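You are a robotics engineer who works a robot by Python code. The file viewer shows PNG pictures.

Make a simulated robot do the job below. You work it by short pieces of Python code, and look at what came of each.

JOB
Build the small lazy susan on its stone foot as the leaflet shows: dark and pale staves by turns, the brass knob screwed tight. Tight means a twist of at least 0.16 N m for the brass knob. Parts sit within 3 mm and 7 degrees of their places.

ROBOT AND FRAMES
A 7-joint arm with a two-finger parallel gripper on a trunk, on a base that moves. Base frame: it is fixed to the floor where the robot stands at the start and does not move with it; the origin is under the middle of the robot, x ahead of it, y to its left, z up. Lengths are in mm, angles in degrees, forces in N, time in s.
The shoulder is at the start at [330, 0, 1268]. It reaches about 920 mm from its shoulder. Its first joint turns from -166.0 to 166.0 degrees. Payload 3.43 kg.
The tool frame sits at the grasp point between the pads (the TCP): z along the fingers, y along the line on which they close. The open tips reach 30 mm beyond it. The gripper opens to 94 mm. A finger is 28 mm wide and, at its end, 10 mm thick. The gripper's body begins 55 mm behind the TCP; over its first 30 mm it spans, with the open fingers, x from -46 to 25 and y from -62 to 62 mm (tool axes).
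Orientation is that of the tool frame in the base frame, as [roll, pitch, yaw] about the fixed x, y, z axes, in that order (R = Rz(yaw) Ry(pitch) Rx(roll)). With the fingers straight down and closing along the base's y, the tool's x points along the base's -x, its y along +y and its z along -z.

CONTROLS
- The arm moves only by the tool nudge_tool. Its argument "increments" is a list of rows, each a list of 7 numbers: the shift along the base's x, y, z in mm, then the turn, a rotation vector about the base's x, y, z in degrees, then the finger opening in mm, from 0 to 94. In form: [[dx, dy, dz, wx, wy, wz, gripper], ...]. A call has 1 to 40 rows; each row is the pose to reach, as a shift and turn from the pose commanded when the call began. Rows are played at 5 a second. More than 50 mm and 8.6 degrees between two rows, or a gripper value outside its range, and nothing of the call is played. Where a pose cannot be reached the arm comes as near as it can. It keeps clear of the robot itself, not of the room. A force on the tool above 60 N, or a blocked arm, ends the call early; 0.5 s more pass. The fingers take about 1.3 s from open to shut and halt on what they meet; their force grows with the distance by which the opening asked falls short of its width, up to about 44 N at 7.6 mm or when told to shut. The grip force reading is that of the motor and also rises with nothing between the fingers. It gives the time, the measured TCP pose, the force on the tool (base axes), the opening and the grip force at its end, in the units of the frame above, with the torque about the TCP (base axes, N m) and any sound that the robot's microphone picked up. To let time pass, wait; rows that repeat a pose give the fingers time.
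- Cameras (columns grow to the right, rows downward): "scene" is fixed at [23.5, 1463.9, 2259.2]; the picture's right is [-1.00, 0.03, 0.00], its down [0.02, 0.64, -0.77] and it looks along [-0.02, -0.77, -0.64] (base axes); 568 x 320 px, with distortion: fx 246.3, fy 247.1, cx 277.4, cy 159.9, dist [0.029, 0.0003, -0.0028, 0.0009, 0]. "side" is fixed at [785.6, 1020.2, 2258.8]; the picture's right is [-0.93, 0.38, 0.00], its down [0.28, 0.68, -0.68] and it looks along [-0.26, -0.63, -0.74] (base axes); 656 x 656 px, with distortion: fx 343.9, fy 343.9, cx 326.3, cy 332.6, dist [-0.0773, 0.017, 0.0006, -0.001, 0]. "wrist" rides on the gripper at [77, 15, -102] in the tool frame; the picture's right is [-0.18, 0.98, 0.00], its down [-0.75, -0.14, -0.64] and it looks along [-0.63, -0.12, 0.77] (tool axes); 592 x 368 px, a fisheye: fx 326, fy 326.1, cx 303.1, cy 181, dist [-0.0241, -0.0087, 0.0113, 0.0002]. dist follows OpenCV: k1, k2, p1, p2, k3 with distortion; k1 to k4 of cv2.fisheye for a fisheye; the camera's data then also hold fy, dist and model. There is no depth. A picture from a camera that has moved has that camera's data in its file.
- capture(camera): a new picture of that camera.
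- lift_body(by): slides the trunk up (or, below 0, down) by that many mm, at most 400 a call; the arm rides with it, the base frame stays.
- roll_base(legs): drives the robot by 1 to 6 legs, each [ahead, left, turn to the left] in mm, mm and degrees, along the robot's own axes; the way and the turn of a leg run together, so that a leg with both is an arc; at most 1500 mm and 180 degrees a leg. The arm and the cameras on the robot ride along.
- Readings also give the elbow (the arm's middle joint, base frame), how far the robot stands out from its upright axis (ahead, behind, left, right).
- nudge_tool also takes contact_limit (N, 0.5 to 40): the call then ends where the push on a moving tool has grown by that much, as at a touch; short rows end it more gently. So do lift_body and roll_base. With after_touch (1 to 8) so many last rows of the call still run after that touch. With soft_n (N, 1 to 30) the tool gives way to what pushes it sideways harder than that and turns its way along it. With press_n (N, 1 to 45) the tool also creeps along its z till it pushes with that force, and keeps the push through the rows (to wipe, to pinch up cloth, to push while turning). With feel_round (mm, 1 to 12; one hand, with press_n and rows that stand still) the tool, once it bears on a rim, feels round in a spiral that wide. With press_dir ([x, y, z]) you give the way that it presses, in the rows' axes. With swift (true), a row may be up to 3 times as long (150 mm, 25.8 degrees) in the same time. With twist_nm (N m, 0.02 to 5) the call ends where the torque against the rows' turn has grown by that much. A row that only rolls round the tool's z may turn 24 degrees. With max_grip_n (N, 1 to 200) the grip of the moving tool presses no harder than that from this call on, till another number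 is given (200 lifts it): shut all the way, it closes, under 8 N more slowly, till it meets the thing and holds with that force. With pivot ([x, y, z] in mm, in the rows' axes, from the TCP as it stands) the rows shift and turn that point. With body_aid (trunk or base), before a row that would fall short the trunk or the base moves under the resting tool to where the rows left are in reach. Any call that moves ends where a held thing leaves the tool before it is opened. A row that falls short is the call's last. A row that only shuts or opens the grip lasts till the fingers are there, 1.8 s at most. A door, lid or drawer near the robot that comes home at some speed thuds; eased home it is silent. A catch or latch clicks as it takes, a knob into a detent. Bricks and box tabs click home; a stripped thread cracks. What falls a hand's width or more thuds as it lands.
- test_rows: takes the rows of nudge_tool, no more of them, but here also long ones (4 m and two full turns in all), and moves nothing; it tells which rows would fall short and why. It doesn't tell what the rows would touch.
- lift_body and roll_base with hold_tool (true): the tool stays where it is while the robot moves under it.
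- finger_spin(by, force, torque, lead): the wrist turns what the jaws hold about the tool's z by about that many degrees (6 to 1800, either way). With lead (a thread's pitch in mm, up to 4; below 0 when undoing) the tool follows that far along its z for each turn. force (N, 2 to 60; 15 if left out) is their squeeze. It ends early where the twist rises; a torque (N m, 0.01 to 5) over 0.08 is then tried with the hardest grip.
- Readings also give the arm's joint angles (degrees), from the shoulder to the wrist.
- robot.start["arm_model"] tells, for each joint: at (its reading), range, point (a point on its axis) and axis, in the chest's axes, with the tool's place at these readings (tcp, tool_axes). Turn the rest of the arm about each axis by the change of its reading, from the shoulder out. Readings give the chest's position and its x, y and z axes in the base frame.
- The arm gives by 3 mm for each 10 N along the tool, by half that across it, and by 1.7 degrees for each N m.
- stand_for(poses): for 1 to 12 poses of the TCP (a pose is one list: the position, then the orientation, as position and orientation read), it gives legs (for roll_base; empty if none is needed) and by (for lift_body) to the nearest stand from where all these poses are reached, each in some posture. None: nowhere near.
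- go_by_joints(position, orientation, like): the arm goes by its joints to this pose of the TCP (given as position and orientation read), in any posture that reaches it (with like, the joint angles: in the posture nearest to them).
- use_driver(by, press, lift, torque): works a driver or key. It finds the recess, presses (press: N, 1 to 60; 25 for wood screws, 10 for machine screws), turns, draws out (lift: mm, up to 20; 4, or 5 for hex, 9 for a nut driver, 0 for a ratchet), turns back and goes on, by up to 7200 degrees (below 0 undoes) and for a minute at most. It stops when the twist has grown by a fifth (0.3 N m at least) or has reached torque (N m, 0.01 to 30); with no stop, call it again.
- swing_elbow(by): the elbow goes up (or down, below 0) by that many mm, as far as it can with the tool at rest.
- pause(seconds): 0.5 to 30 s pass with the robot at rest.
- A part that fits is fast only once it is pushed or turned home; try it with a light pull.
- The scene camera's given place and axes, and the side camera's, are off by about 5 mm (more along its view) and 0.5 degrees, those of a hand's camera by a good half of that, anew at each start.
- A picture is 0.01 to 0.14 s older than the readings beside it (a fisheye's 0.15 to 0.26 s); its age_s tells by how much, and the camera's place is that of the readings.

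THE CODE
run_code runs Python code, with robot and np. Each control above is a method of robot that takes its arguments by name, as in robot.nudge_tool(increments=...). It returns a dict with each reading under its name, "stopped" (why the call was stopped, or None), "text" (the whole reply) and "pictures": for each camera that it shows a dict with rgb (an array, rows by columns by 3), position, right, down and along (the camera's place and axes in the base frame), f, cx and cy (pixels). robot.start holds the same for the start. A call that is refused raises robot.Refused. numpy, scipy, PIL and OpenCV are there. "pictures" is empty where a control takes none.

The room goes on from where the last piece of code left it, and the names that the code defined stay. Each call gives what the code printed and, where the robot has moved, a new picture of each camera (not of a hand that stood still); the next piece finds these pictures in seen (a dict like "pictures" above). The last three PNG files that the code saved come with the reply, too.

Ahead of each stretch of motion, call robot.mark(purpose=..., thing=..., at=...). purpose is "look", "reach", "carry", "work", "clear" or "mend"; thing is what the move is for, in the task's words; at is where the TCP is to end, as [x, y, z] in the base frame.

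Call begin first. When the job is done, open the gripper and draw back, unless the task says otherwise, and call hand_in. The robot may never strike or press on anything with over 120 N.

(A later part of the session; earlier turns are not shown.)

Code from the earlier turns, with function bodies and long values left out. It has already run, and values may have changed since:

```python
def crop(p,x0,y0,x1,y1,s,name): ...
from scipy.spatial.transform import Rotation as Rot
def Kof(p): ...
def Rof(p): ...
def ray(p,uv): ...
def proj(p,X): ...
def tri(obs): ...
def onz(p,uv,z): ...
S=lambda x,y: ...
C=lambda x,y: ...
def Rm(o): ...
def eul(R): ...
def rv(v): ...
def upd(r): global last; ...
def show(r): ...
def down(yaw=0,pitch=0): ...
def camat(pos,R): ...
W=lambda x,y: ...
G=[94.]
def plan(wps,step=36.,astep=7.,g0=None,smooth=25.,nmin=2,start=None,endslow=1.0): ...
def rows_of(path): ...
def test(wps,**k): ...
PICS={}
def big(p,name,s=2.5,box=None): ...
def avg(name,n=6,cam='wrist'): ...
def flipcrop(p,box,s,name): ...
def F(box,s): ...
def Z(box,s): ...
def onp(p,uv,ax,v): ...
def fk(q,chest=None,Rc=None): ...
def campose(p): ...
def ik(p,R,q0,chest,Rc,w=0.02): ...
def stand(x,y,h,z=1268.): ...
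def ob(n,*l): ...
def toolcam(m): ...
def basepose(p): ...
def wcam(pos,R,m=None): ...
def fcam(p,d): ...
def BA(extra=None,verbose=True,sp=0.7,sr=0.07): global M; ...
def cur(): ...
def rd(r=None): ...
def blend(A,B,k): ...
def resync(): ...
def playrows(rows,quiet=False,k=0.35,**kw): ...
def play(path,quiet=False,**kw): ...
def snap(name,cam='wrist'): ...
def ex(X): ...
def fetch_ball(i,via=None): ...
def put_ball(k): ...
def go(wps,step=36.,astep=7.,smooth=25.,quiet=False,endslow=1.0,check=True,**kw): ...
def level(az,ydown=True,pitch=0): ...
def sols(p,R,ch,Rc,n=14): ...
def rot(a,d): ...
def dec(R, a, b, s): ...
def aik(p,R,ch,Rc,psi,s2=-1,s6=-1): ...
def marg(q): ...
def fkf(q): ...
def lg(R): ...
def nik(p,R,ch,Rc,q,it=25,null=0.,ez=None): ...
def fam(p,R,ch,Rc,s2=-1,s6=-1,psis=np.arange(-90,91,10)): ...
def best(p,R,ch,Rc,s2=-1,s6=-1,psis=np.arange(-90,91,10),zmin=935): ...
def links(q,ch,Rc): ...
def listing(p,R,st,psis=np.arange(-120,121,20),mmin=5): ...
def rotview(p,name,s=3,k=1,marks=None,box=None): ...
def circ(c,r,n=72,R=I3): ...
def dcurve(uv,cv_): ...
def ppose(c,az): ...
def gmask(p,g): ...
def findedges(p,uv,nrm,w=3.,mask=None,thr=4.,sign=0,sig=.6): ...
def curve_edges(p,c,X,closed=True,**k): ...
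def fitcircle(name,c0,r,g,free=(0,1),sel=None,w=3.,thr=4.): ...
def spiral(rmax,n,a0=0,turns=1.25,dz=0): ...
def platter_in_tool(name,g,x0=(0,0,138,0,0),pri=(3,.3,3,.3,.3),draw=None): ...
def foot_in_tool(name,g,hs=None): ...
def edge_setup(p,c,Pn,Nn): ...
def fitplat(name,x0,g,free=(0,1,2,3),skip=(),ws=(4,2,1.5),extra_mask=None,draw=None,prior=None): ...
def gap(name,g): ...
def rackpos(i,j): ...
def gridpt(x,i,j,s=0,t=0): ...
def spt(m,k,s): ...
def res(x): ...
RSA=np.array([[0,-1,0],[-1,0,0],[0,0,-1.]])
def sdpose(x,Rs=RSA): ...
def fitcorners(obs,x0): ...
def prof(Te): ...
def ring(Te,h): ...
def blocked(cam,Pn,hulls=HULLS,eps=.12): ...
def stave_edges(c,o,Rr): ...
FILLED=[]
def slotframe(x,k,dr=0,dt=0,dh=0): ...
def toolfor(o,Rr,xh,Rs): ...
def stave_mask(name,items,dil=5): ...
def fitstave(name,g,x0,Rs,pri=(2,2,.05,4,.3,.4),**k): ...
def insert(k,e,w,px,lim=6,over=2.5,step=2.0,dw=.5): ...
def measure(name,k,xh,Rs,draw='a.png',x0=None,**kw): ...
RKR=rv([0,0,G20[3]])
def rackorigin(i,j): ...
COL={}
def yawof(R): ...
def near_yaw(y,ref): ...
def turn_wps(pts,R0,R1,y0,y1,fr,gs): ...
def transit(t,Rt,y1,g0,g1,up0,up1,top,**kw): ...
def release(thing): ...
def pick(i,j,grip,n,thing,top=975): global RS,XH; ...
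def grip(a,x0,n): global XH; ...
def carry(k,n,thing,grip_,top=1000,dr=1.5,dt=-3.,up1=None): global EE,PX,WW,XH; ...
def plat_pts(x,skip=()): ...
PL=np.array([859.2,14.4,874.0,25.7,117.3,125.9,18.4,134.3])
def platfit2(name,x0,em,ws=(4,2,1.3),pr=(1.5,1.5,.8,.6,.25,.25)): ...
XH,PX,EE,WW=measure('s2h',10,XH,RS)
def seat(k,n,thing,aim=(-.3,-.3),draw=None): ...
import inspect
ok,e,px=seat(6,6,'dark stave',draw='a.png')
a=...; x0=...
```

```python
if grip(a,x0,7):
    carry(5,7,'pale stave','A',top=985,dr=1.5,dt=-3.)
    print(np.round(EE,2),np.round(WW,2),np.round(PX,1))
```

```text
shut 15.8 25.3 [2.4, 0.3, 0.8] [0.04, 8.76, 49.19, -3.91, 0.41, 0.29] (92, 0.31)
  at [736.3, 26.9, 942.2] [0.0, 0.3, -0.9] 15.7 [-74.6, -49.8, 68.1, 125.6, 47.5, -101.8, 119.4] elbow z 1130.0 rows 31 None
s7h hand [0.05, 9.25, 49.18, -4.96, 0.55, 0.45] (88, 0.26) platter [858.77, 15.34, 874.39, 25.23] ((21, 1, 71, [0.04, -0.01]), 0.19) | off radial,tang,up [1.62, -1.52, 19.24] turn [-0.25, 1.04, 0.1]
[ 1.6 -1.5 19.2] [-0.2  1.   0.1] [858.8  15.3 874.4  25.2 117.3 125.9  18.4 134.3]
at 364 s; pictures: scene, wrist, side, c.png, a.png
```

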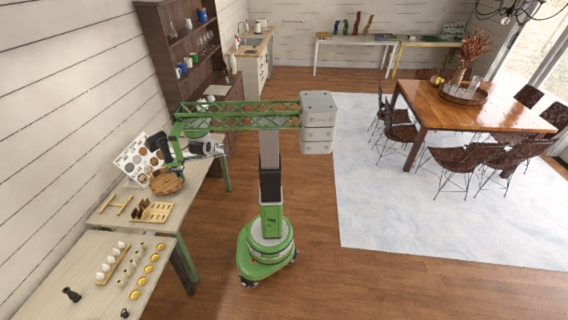

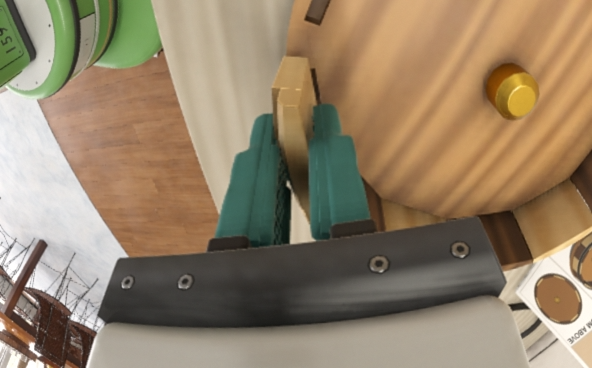

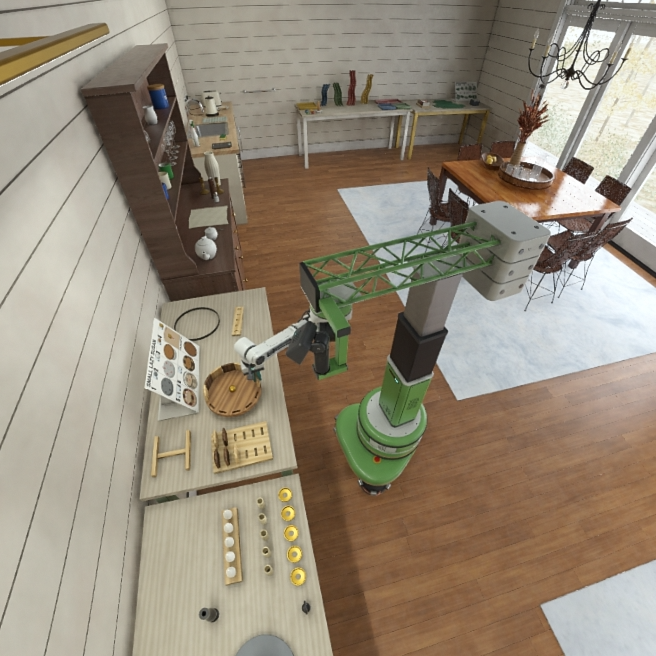

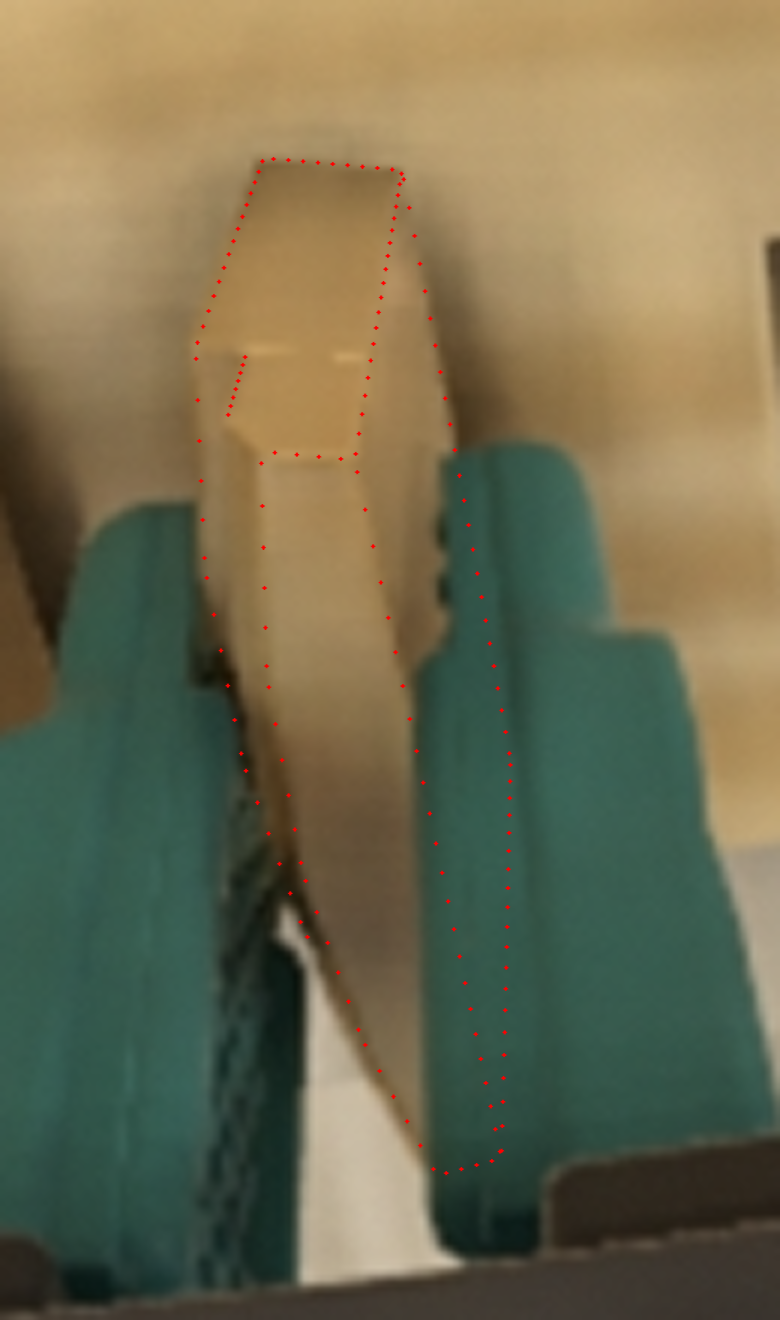

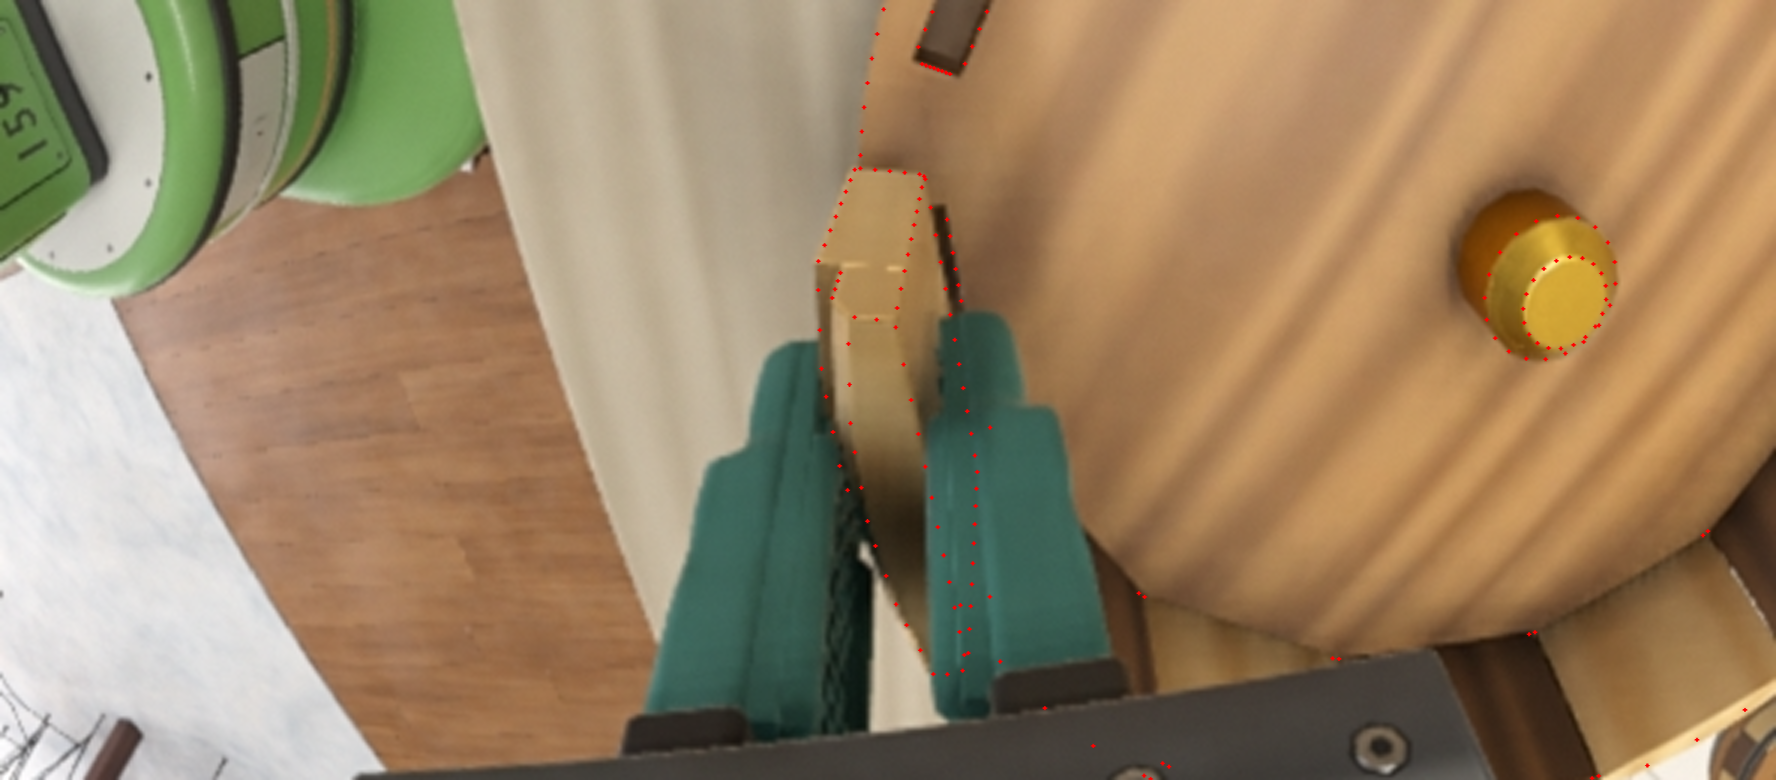

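```python
ok,e,px=seat(5,7,'pale stave',draw='a.png'); print(ok,np.round(e,2))
if ok:
    release('pale stave'); FILLED.append(5); COL[5]='pale'; PL[3]=.5*PL[3]+.5*px[3]
    a,x0=pick(4,0,'B',8,'dark stave'); print(a,x0)
```

```text
seat [737.2, 26.1, 922.8] [0.5, 0.4, 1.2] [0.04, -0.04, -0.01] stopped in row 12: t went 19.4
s7i hand [-0.02, 9.34, 49.18, -5.11, 0.46, 0.47] (81, 0.26) platter [857.81, 15.31, 873.81, 25.13] ((15, 3, 72, [0.05, 0.02]), 0.23) | off radial,tang,up [-0.79, 0.12, -0.56] turn [-0.34, 0.67, 0.27]
True [-0.8  0.1 -0.6]
  at [949.6, 234.1, 887.7] [-0.1, -0.2, -0.1] 24.5 [-130.5, -45.8, 86.7, 93.2, 45.4, -90.0, 142.3] elbow z 1120.0 rows 15 None
  open [0.23, -11.67, 49.39, 1.22, 0.72, -0.33] (115, 0.22)
(array([  0.2, -11.7,  49.4,   1.2,   0.7,  -0.3]), 115, 0.22) [ 0.  -7.7 49.4  0.   0.   0. ]
at 371 s; pictures: scene, wrist, side, a.png, b.png
```

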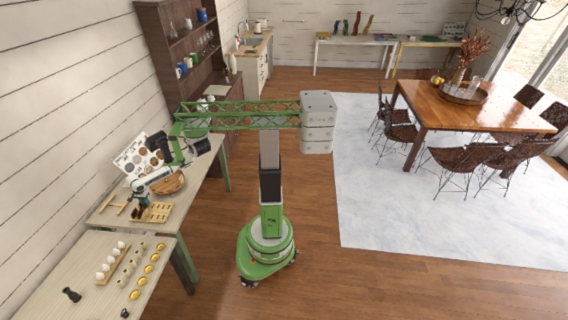

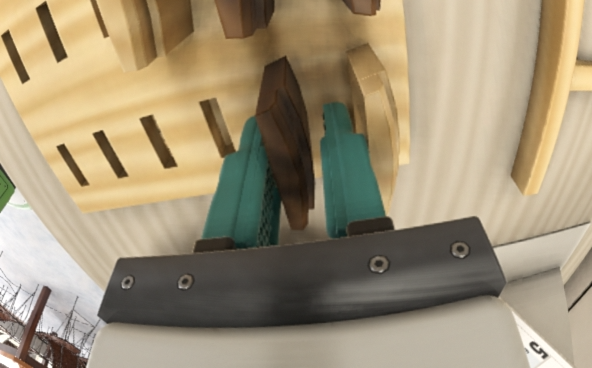

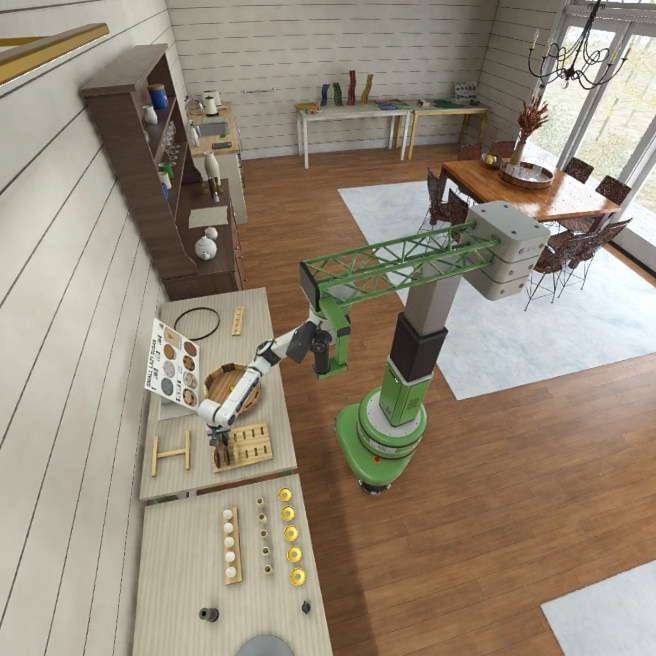

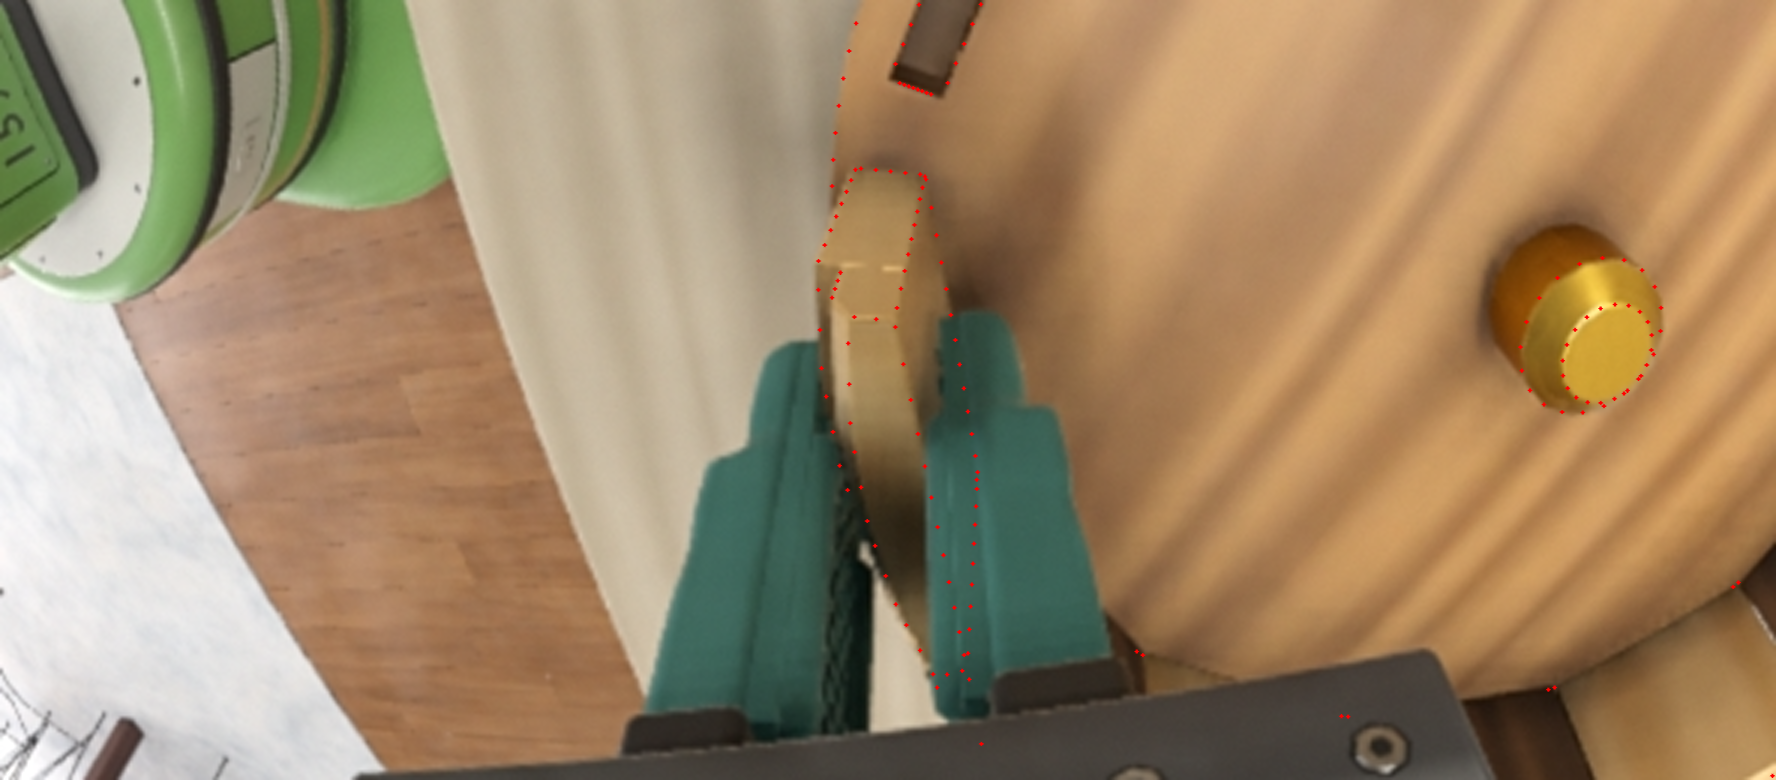

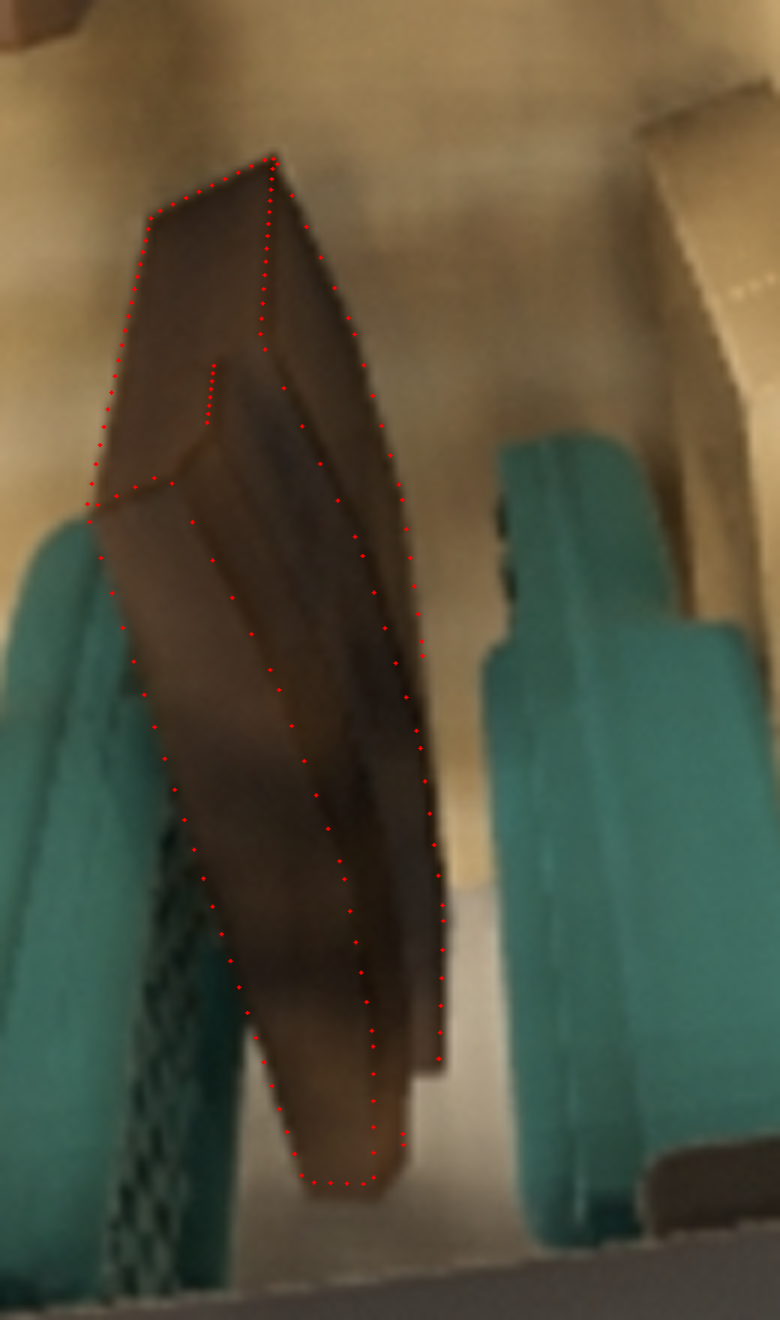

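```python
def grip(a,x0,n,lim=4.):
    global XH
    Tp,TR=basepose(PICS[f's{n}a']); oh,Rh=sdpose(a[0],RS); cmid=oh+Rh@[7.35,0,28]
    d=TR@np.array([np.clip(cmid[0],-2,2),np.clip(cmid[1]+.35,-lim,lim),0]); print('  centre',np.round(cmid,2))
    r=playrows([[d[0],d[1],0,0,0,0,20.5],[d[0],d[1],0,0,0,0,0]],quiet=True,max_grip_n=25)
    snap(f's{n}b'); xx=x0.copy(); xx[2]=49.2
    sg=np.sign(x0[1]); xx[1]=sg*9.2-.35; xx[3]=-4*sg if sg>0 else 0
    b=fitstave(f's{n}b',15,xx,RS,draw='c.png'); print('  shut',r['grip_width'],r['grasp_force'],r['wrist_force'],np.round(b[0],2).tolist(),b[1:])
    XH=b[0]; return 12<r['grip_width']<17
ok=grip(a,x0,8)
```

```text
  centre [-0.1 -3.7 21.6]
  shut 15.7 25.7 [1.2, 0.7, -0.1] [0.82, -9.63, 49.2, 3.57, 0.9, -0.36] (95, 0.24)
at 373 s; pictures: scene, wrist, side, c.png
```

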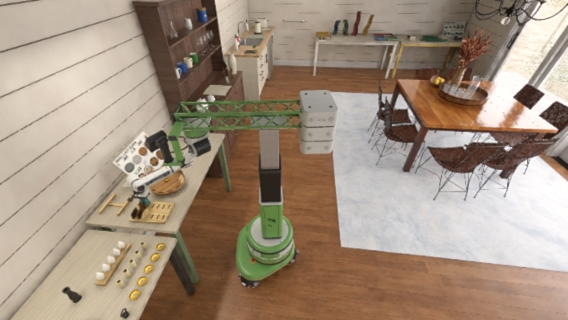

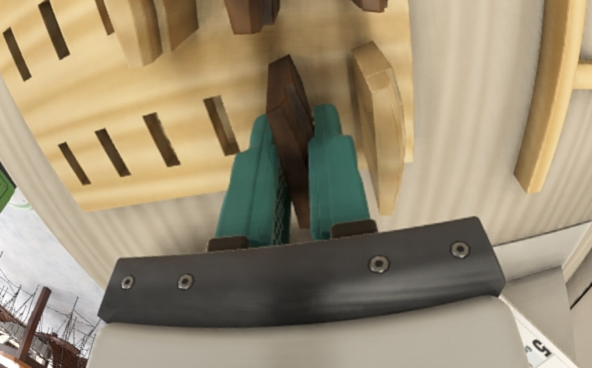

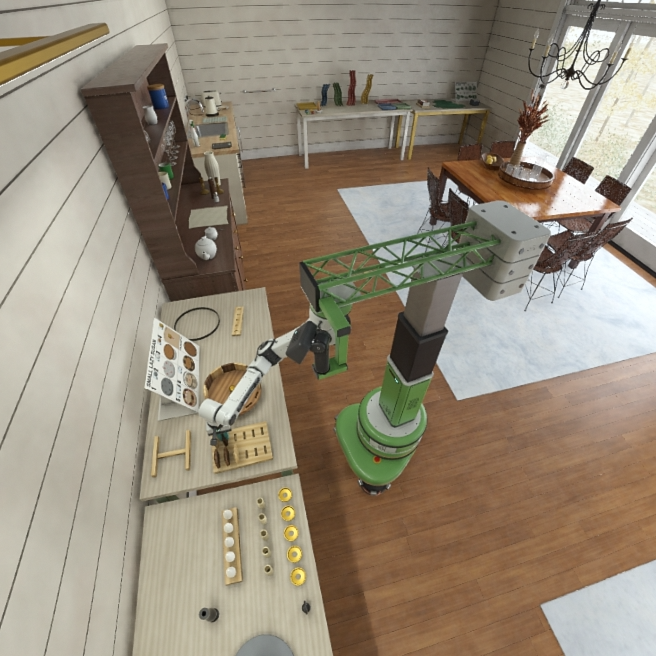

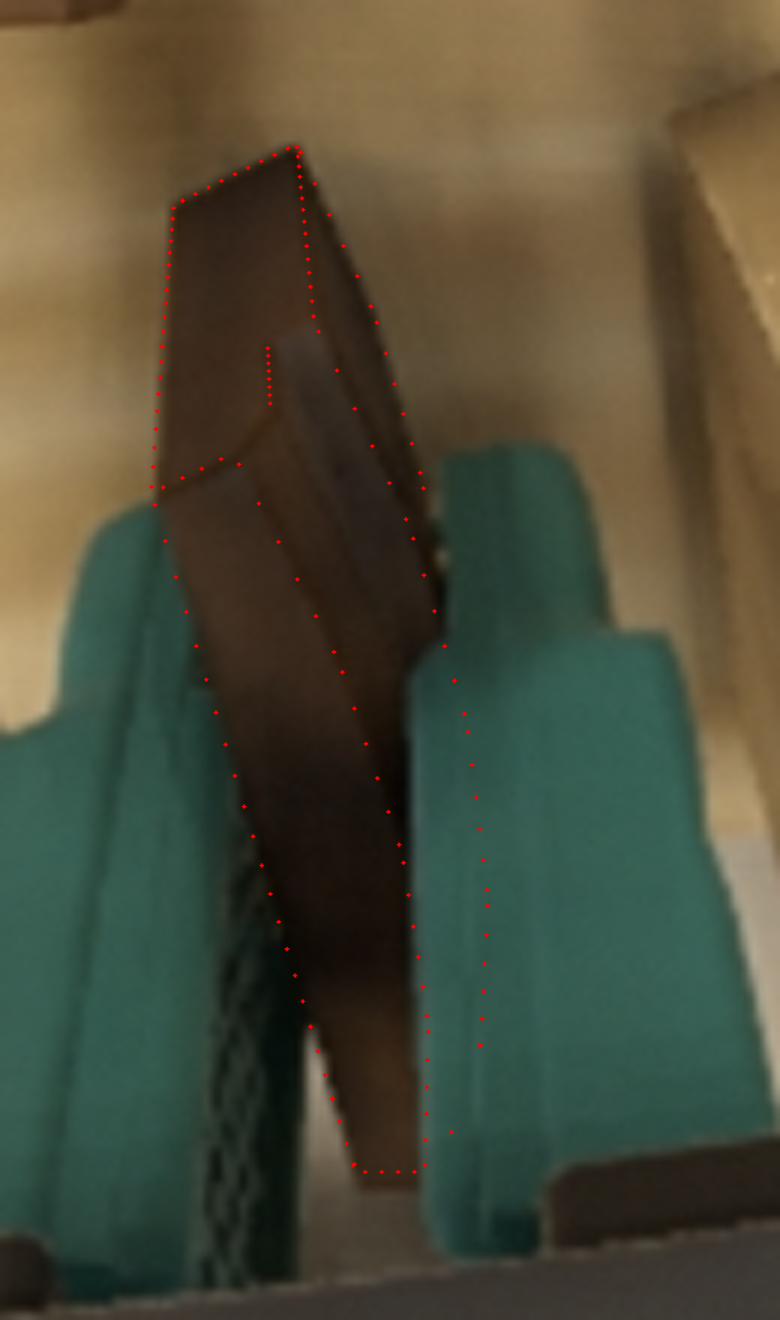

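```python
carry(4,8,'dark stave','B',top=985,dr=1.0,dt=-3.5)
print(np.round(EE,2),np.round(WW,2),np.round(PX,1))
```

```text
at [759.8, 87.2, 942.8] [-0.6, -0.4, -0.6] 15.7 [-83.0, -54.2, 64.7, 127.8, 51.2, -95.2, -17.2] elbow z 1148.7 rows 28 None
s8h hand [1.92, -9.88, 49.19, 4.12, 0.88, 0.25] (78, 0.3) platter [860.18, 15.45, 874.01, 25.33] ((23, 5, 73, [0.02, -0.08]), 0.19) | off radial,tang,up [0.6, -1.27, 18.84] turn [0.03, 0.42, -0.81]
[ 0.6 -1.3 18.8] [ 0.   0.4 -0.8] [860.2  15.5 874.   25.3 117.3 125.9  18.4 134.3]
at 379 s; pictures: scene, wrist, side, a.png
```

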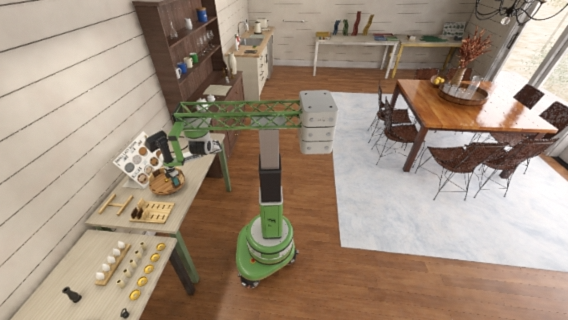

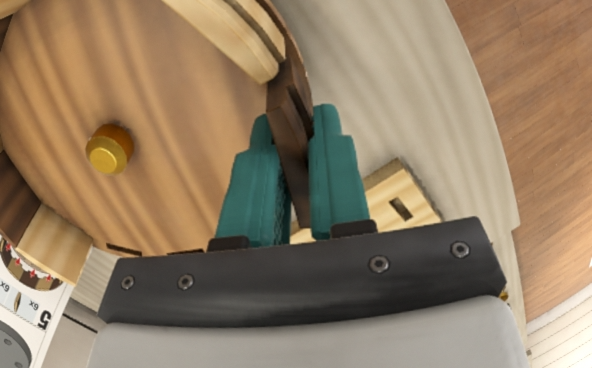

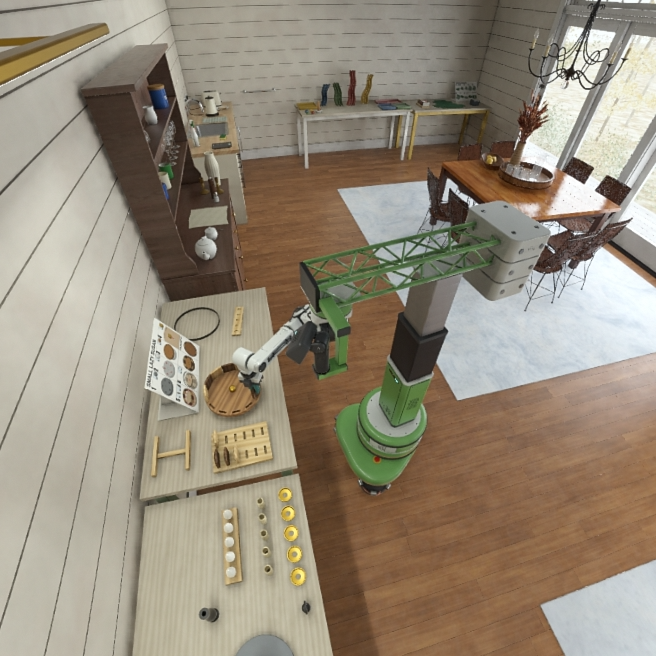

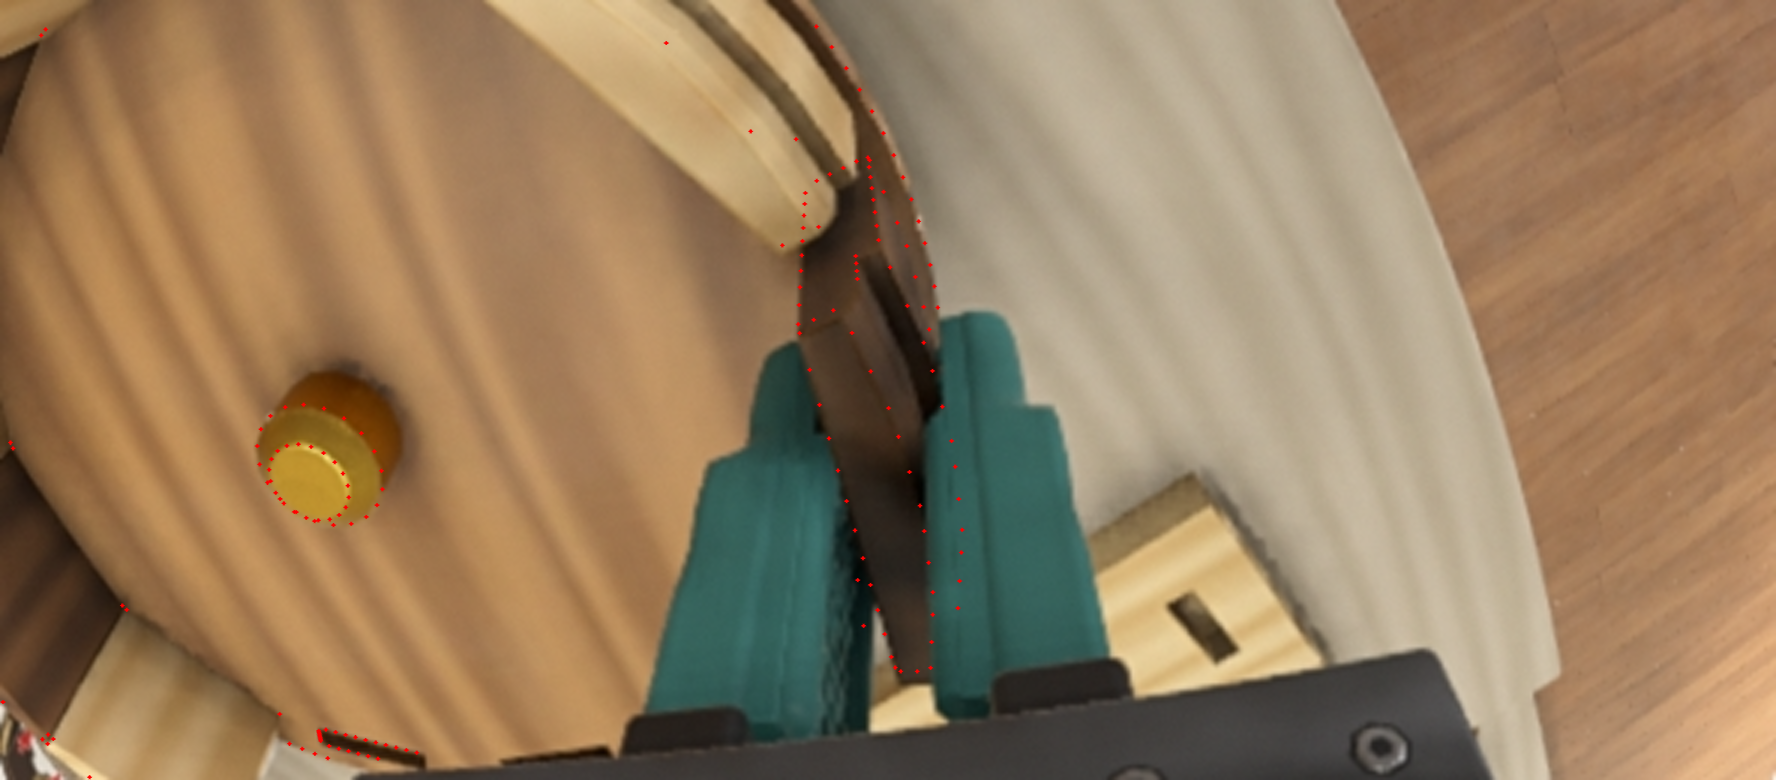

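```python
XH[0]=0.9; EE[1]-=1.0
ok,e,px=seat(4,8,'dark stave',draw='a.png'); print(ok,np.round(e,2))
```

```text
seat [758.7, 85.5, 922.1] [0.2, 0.1, 2.6] [-0.05, 0.08, 0.01] stopped in row 12: t went 20.3
s8i hand [1.95, -9.66, 49.19, 3.84, 0.9, -0.07] (75, 0.35) platter [859.21, 14.77, 873.45, 24.79] ((13, 5, 73, [0.05, 0.01]), 0.27) | off radial,tang,up [-0.41, 1.31, -0.5] turn [0.15, 0.08, 0.46]
True [-0.4  1.3 -0.5]
at 382 s; pictures: scene, wrist, side, a.png
```

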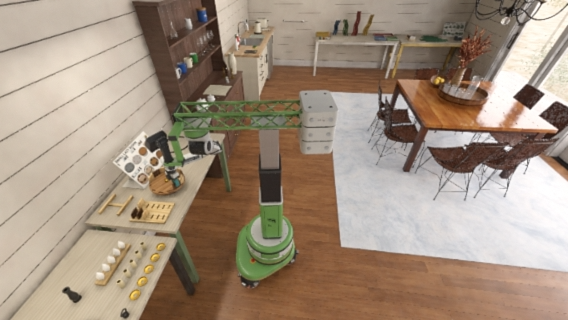

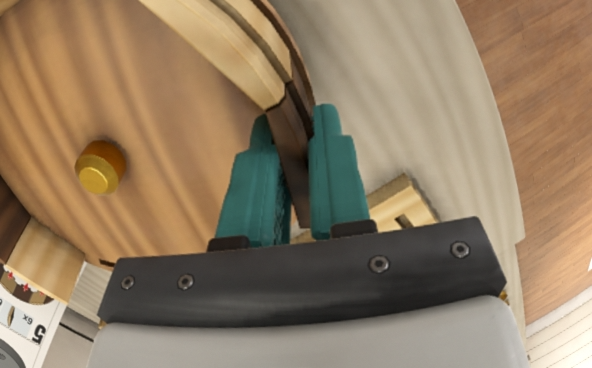

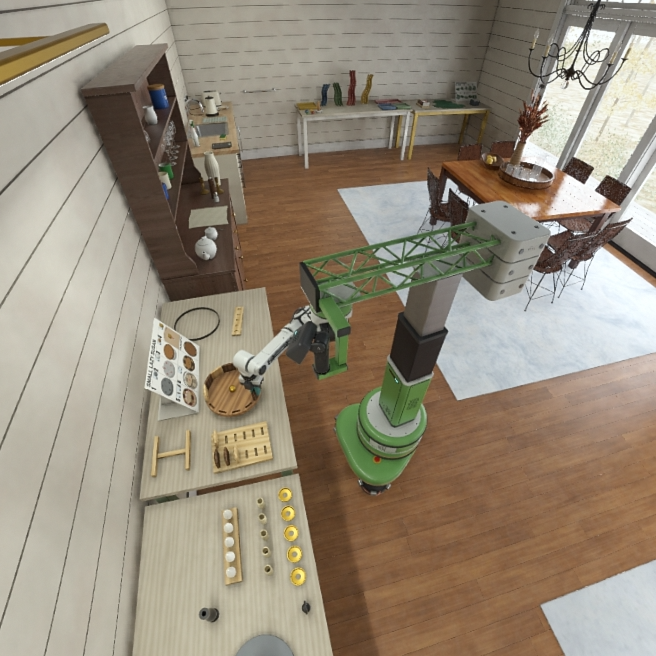

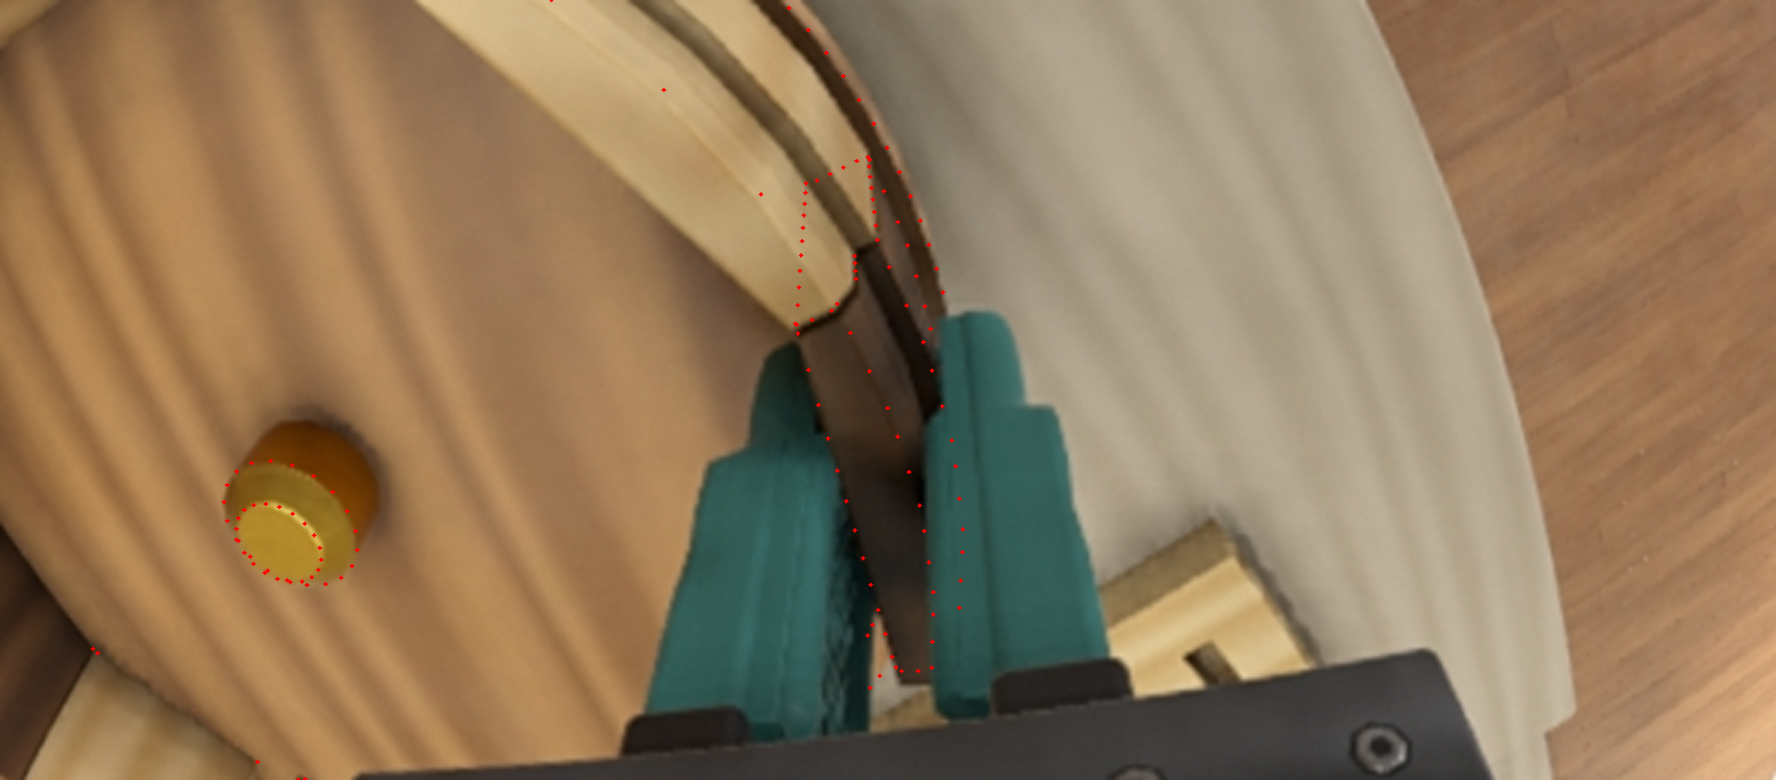

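```python
p0,R0=cur()
x0A=np.array([0,7.0,49.4,0,0,0.]); xhA=np.array([0,9.0,49.2,-4.3,.5,.3])
t1,R1=toolfor(rackorigin(5,0),RKR,x0A,RSA)
t2,R2=toolfor(*slotframe(PL,3,dr=1.5,dt=-3,dh=0),xhA,RSA)
def rowto(t,R): return [*(t-p0),*Rot.from_matrix(R@R0.T).as_rotvec(degrees=True),25]
Rm=rv([0,0,60])@R1
rows=[rowto(p0+[0,0,50],R0),rowto(t1+[0,0,80],R1),rowto(t1,R1),rowto(t1+[0,0,90],R1),rowto((t1+t2)/2+[0,0,80],Rm),rowto(t2+[0,0,60],R2),rowto(t2,R2)]
r=robot.test_rows(increments=rows); print(r['text'])
print(robot.start['arm_model'] if False else '')
```

```text
every row is in reach

at 382 s; pictures: scene, wrist, side
```

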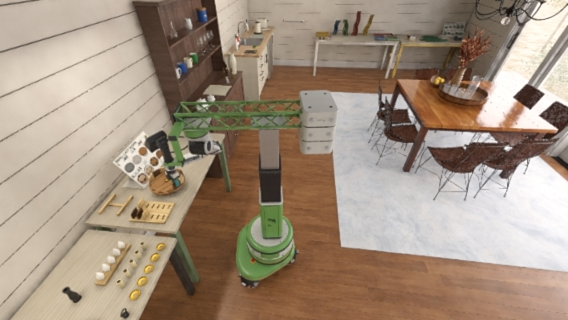

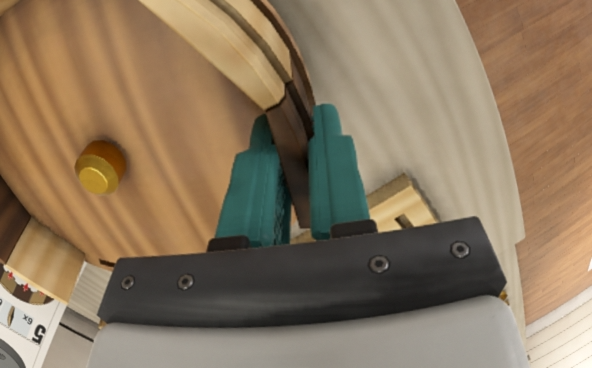

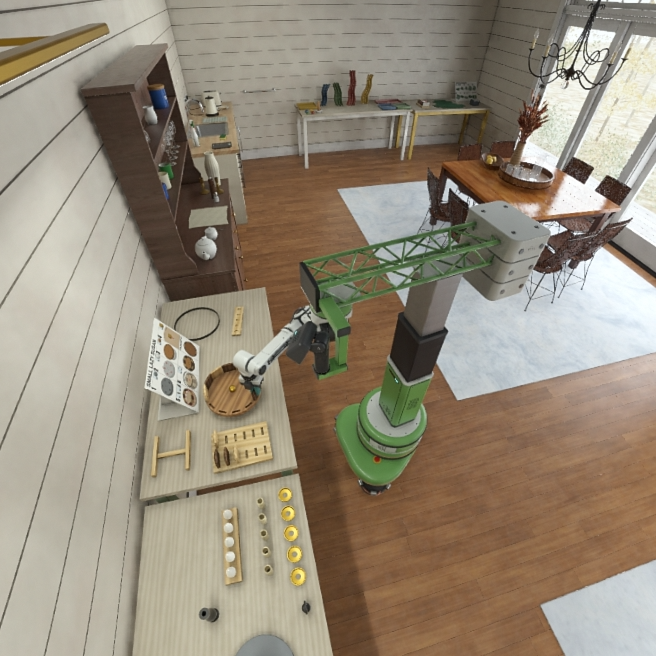

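```python
release('dark stave'); FILLED.append(4); COL[4]='dark'; PL[3]=25.1; PL[:2]=[859.0,15.0]
a,x0=pick(5,0,'A',9,'pale stave',top=970); print(a,x0)
```

```text
Traceback (most recent call last):
  File "code93", line 1, in <module>
    release('dark stave'); FILLED.append(4); COL[4]='dark'; PL[3]=25.1; PL[:2]=[859.0,15.0]
    ~~~~~~~^^^^^^^^^^^^^^
  File "code72", line 59, in release
    r=playrows([[0,0,0,0,0,0,25]],quiet=True)
  File "code16", line 14, in playrows
    dv=rd()[0]-pred[0]
       ~~^^
  File "code16", line 5, in rd
    r=r or last; return np.array(r['position'],float),Rm(r['orientation'])
                                                      ~~^^^^^^^^^^^^^^^^^^
TypeError: 'numpy.ndarray' object is not callable
at 383 s; pictures: scene, wrist, side
```

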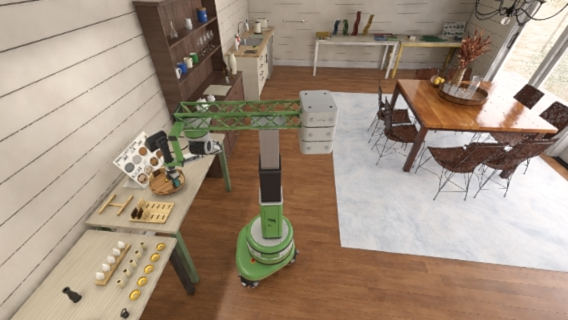

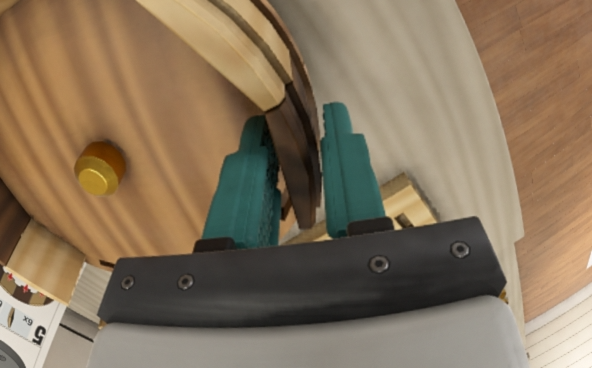

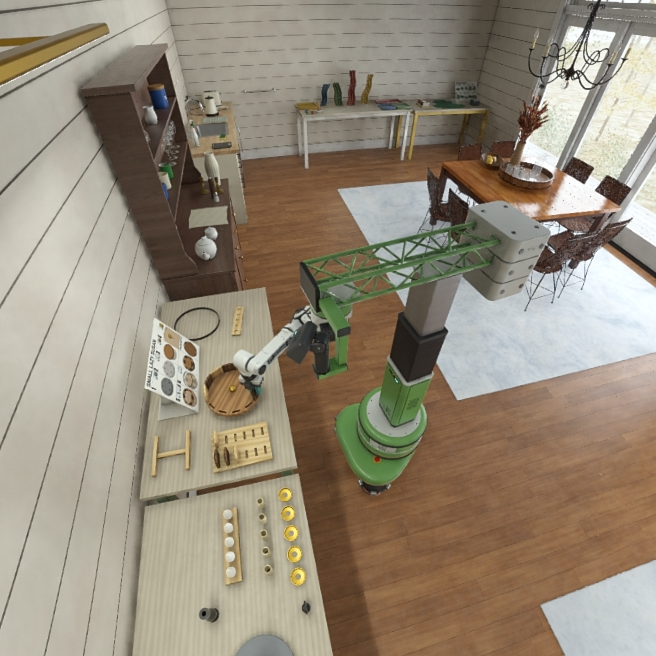

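```python
def Rm(o): return Rot.from_euler('xyz',o,degrees=True).as_matrix()
import types,dis
def gl(co):
    s={i.argval for i in dis.get_instructions(co) if i.opname in('LOAD_GLOBAL','LOAD_NAME')}
    for c in co.co_consts:
        if isinstance(c,types.CodeType): s|=gl(c)
    return s
used={}
for n_,f in list(globals().items()):
    if isinstance(f,types.FunctionType) and f.__code__.co_filename.startswith('code'):
        for g_ in gl(f.__code__): used.setdefault(g_,[]).append(n_)
print({k:used[k] for k in ['p0','R0','t1','R1','t2','R2','rows','r','a','e','px','ok','x0','f','n_','g_'] if k in used})
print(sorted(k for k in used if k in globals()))
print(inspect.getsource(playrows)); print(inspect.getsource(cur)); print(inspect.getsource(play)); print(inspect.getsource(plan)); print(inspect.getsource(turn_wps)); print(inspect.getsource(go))
print(G,cur(),rd(), FILLED)
```

```text
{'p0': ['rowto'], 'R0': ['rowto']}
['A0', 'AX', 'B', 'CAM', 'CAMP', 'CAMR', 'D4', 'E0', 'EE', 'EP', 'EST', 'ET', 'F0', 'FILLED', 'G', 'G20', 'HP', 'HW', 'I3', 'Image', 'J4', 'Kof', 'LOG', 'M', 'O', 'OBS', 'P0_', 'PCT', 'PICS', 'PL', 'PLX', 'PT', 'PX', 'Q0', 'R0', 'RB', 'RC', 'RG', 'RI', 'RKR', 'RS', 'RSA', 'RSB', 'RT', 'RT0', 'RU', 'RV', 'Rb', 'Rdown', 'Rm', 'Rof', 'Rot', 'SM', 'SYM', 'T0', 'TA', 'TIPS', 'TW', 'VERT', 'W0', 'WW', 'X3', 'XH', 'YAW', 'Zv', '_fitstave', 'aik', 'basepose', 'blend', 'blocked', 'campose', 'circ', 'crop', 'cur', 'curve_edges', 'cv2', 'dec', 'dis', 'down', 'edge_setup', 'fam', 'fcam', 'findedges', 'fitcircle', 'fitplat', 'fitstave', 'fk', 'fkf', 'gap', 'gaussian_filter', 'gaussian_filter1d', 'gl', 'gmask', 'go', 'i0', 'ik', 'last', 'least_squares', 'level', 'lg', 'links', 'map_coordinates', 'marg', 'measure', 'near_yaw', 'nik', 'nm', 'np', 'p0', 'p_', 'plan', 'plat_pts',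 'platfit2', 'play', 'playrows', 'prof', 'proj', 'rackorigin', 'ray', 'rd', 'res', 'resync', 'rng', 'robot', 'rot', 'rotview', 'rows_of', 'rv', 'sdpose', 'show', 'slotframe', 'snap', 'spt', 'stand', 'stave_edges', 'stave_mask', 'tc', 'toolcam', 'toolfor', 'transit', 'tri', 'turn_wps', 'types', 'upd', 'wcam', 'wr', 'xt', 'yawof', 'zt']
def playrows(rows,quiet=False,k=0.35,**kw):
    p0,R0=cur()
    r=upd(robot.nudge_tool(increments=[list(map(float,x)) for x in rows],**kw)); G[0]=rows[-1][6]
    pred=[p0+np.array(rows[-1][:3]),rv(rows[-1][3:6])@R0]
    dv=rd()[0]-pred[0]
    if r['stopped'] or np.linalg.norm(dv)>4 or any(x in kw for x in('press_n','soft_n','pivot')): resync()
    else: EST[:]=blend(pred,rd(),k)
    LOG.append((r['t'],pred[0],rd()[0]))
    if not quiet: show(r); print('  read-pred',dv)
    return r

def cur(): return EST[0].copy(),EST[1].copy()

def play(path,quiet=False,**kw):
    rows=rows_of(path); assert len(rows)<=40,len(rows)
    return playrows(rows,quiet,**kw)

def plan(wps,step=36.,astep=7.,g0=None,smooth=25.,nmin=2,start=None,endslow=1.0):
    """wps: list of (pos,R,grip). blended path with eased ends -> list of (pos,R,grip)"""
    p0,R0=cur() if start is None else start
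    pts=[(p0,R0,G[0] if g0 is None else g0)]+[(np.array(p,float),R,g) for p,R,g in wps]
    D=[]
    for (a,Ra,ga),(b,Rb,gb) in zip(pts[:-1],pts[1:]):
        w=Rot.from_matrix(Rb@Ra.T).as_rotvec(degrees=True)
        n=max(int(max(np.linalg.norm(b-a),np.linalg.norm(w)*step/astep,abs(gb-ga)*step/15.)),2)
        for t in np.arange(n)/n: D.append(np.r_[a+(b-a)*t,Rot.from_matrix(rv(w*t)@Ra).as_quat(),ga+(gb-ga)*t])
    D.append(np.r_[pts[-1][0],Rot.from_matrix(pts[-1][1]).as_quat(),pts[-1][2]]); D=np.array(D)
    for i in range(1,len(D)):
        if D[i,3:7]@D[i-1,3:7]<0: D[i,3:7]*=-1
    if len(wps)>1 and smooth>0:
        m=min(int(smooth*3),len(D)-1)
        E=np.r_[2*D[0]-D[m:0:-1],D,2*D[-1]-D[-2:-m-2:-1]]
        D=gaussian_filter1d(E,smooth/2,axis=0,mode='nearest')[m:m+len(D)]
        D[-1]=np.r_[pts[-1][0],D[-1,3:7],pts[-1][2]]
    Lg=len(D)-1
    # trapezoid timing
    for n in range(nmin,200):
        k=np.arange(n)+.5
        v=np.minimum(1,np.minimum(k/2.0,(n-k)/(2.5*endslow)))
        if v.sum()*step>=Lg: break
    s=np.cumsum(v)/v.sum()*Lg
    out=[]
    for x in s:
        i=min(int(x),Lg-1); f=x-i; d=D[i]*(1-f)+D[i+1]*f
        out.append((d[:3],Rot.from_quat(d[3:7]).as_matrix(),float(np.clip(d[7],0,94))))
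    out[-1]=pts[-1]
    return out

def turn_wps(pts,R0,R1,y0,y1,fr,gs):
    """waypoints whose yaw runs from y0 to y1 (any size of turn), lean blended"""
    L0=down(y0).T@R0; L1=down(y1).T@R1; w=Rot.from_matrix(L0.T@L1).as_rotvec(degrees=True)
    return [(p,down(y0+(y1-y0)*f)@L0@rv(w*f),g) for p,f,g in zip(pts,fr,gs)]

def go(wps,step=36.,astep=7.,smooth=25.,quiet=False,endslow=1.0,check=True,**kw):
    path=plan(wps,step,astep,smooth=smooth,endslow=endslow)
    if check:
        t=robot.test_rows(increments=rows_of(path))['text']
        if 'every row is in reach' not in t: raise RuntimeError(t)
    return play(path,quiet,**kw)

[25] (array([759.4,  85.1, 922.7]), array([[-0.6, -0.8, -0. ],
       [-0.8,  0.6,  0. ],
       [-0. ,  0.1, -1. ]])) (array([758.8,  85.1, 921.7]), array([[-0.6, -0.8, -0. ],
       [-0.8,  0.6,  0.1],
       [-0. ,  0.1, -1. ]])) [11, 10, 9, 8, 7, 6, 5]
at 383 s; pictures: none, as the robot has not moved
```

```python
print({k:used[k] for k in ['dis','gl','types']})
assert all(used[k]==['gl'] for k in ['dis','gl','types'])
FILLED.append(4); COL[4]='dark'; PL[3]=25.1; PL[:2]=[859.0,15.0]
a,x0=pick(5,0,'A',9,'pale stave',top=972); print(a,x0)
```

```text
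{'dis': ['gl'], 'gl': ['gl'], 'types': ['gl']}
  at [988.3, 229.5, 887.0] [-0.9, -0.9, -0.5] 24.7 [-136.5, -51.7, 87.3, 84.5, 52.1, -84.4, -39.5] elbow z 1148.4 rows 14 None
  open [-0.12, 10.0, 49.39, -1.11, 0.27, 0.25] (76, 0.19)
(array([-0.1, 10. , 49.4, -1.1,  0.3,  0.3]), 76, 0.19) [ 0.   7.  49.4  0.   0.   0. ]
at 386 s; pictures: scene, wrist, side, b.png
```

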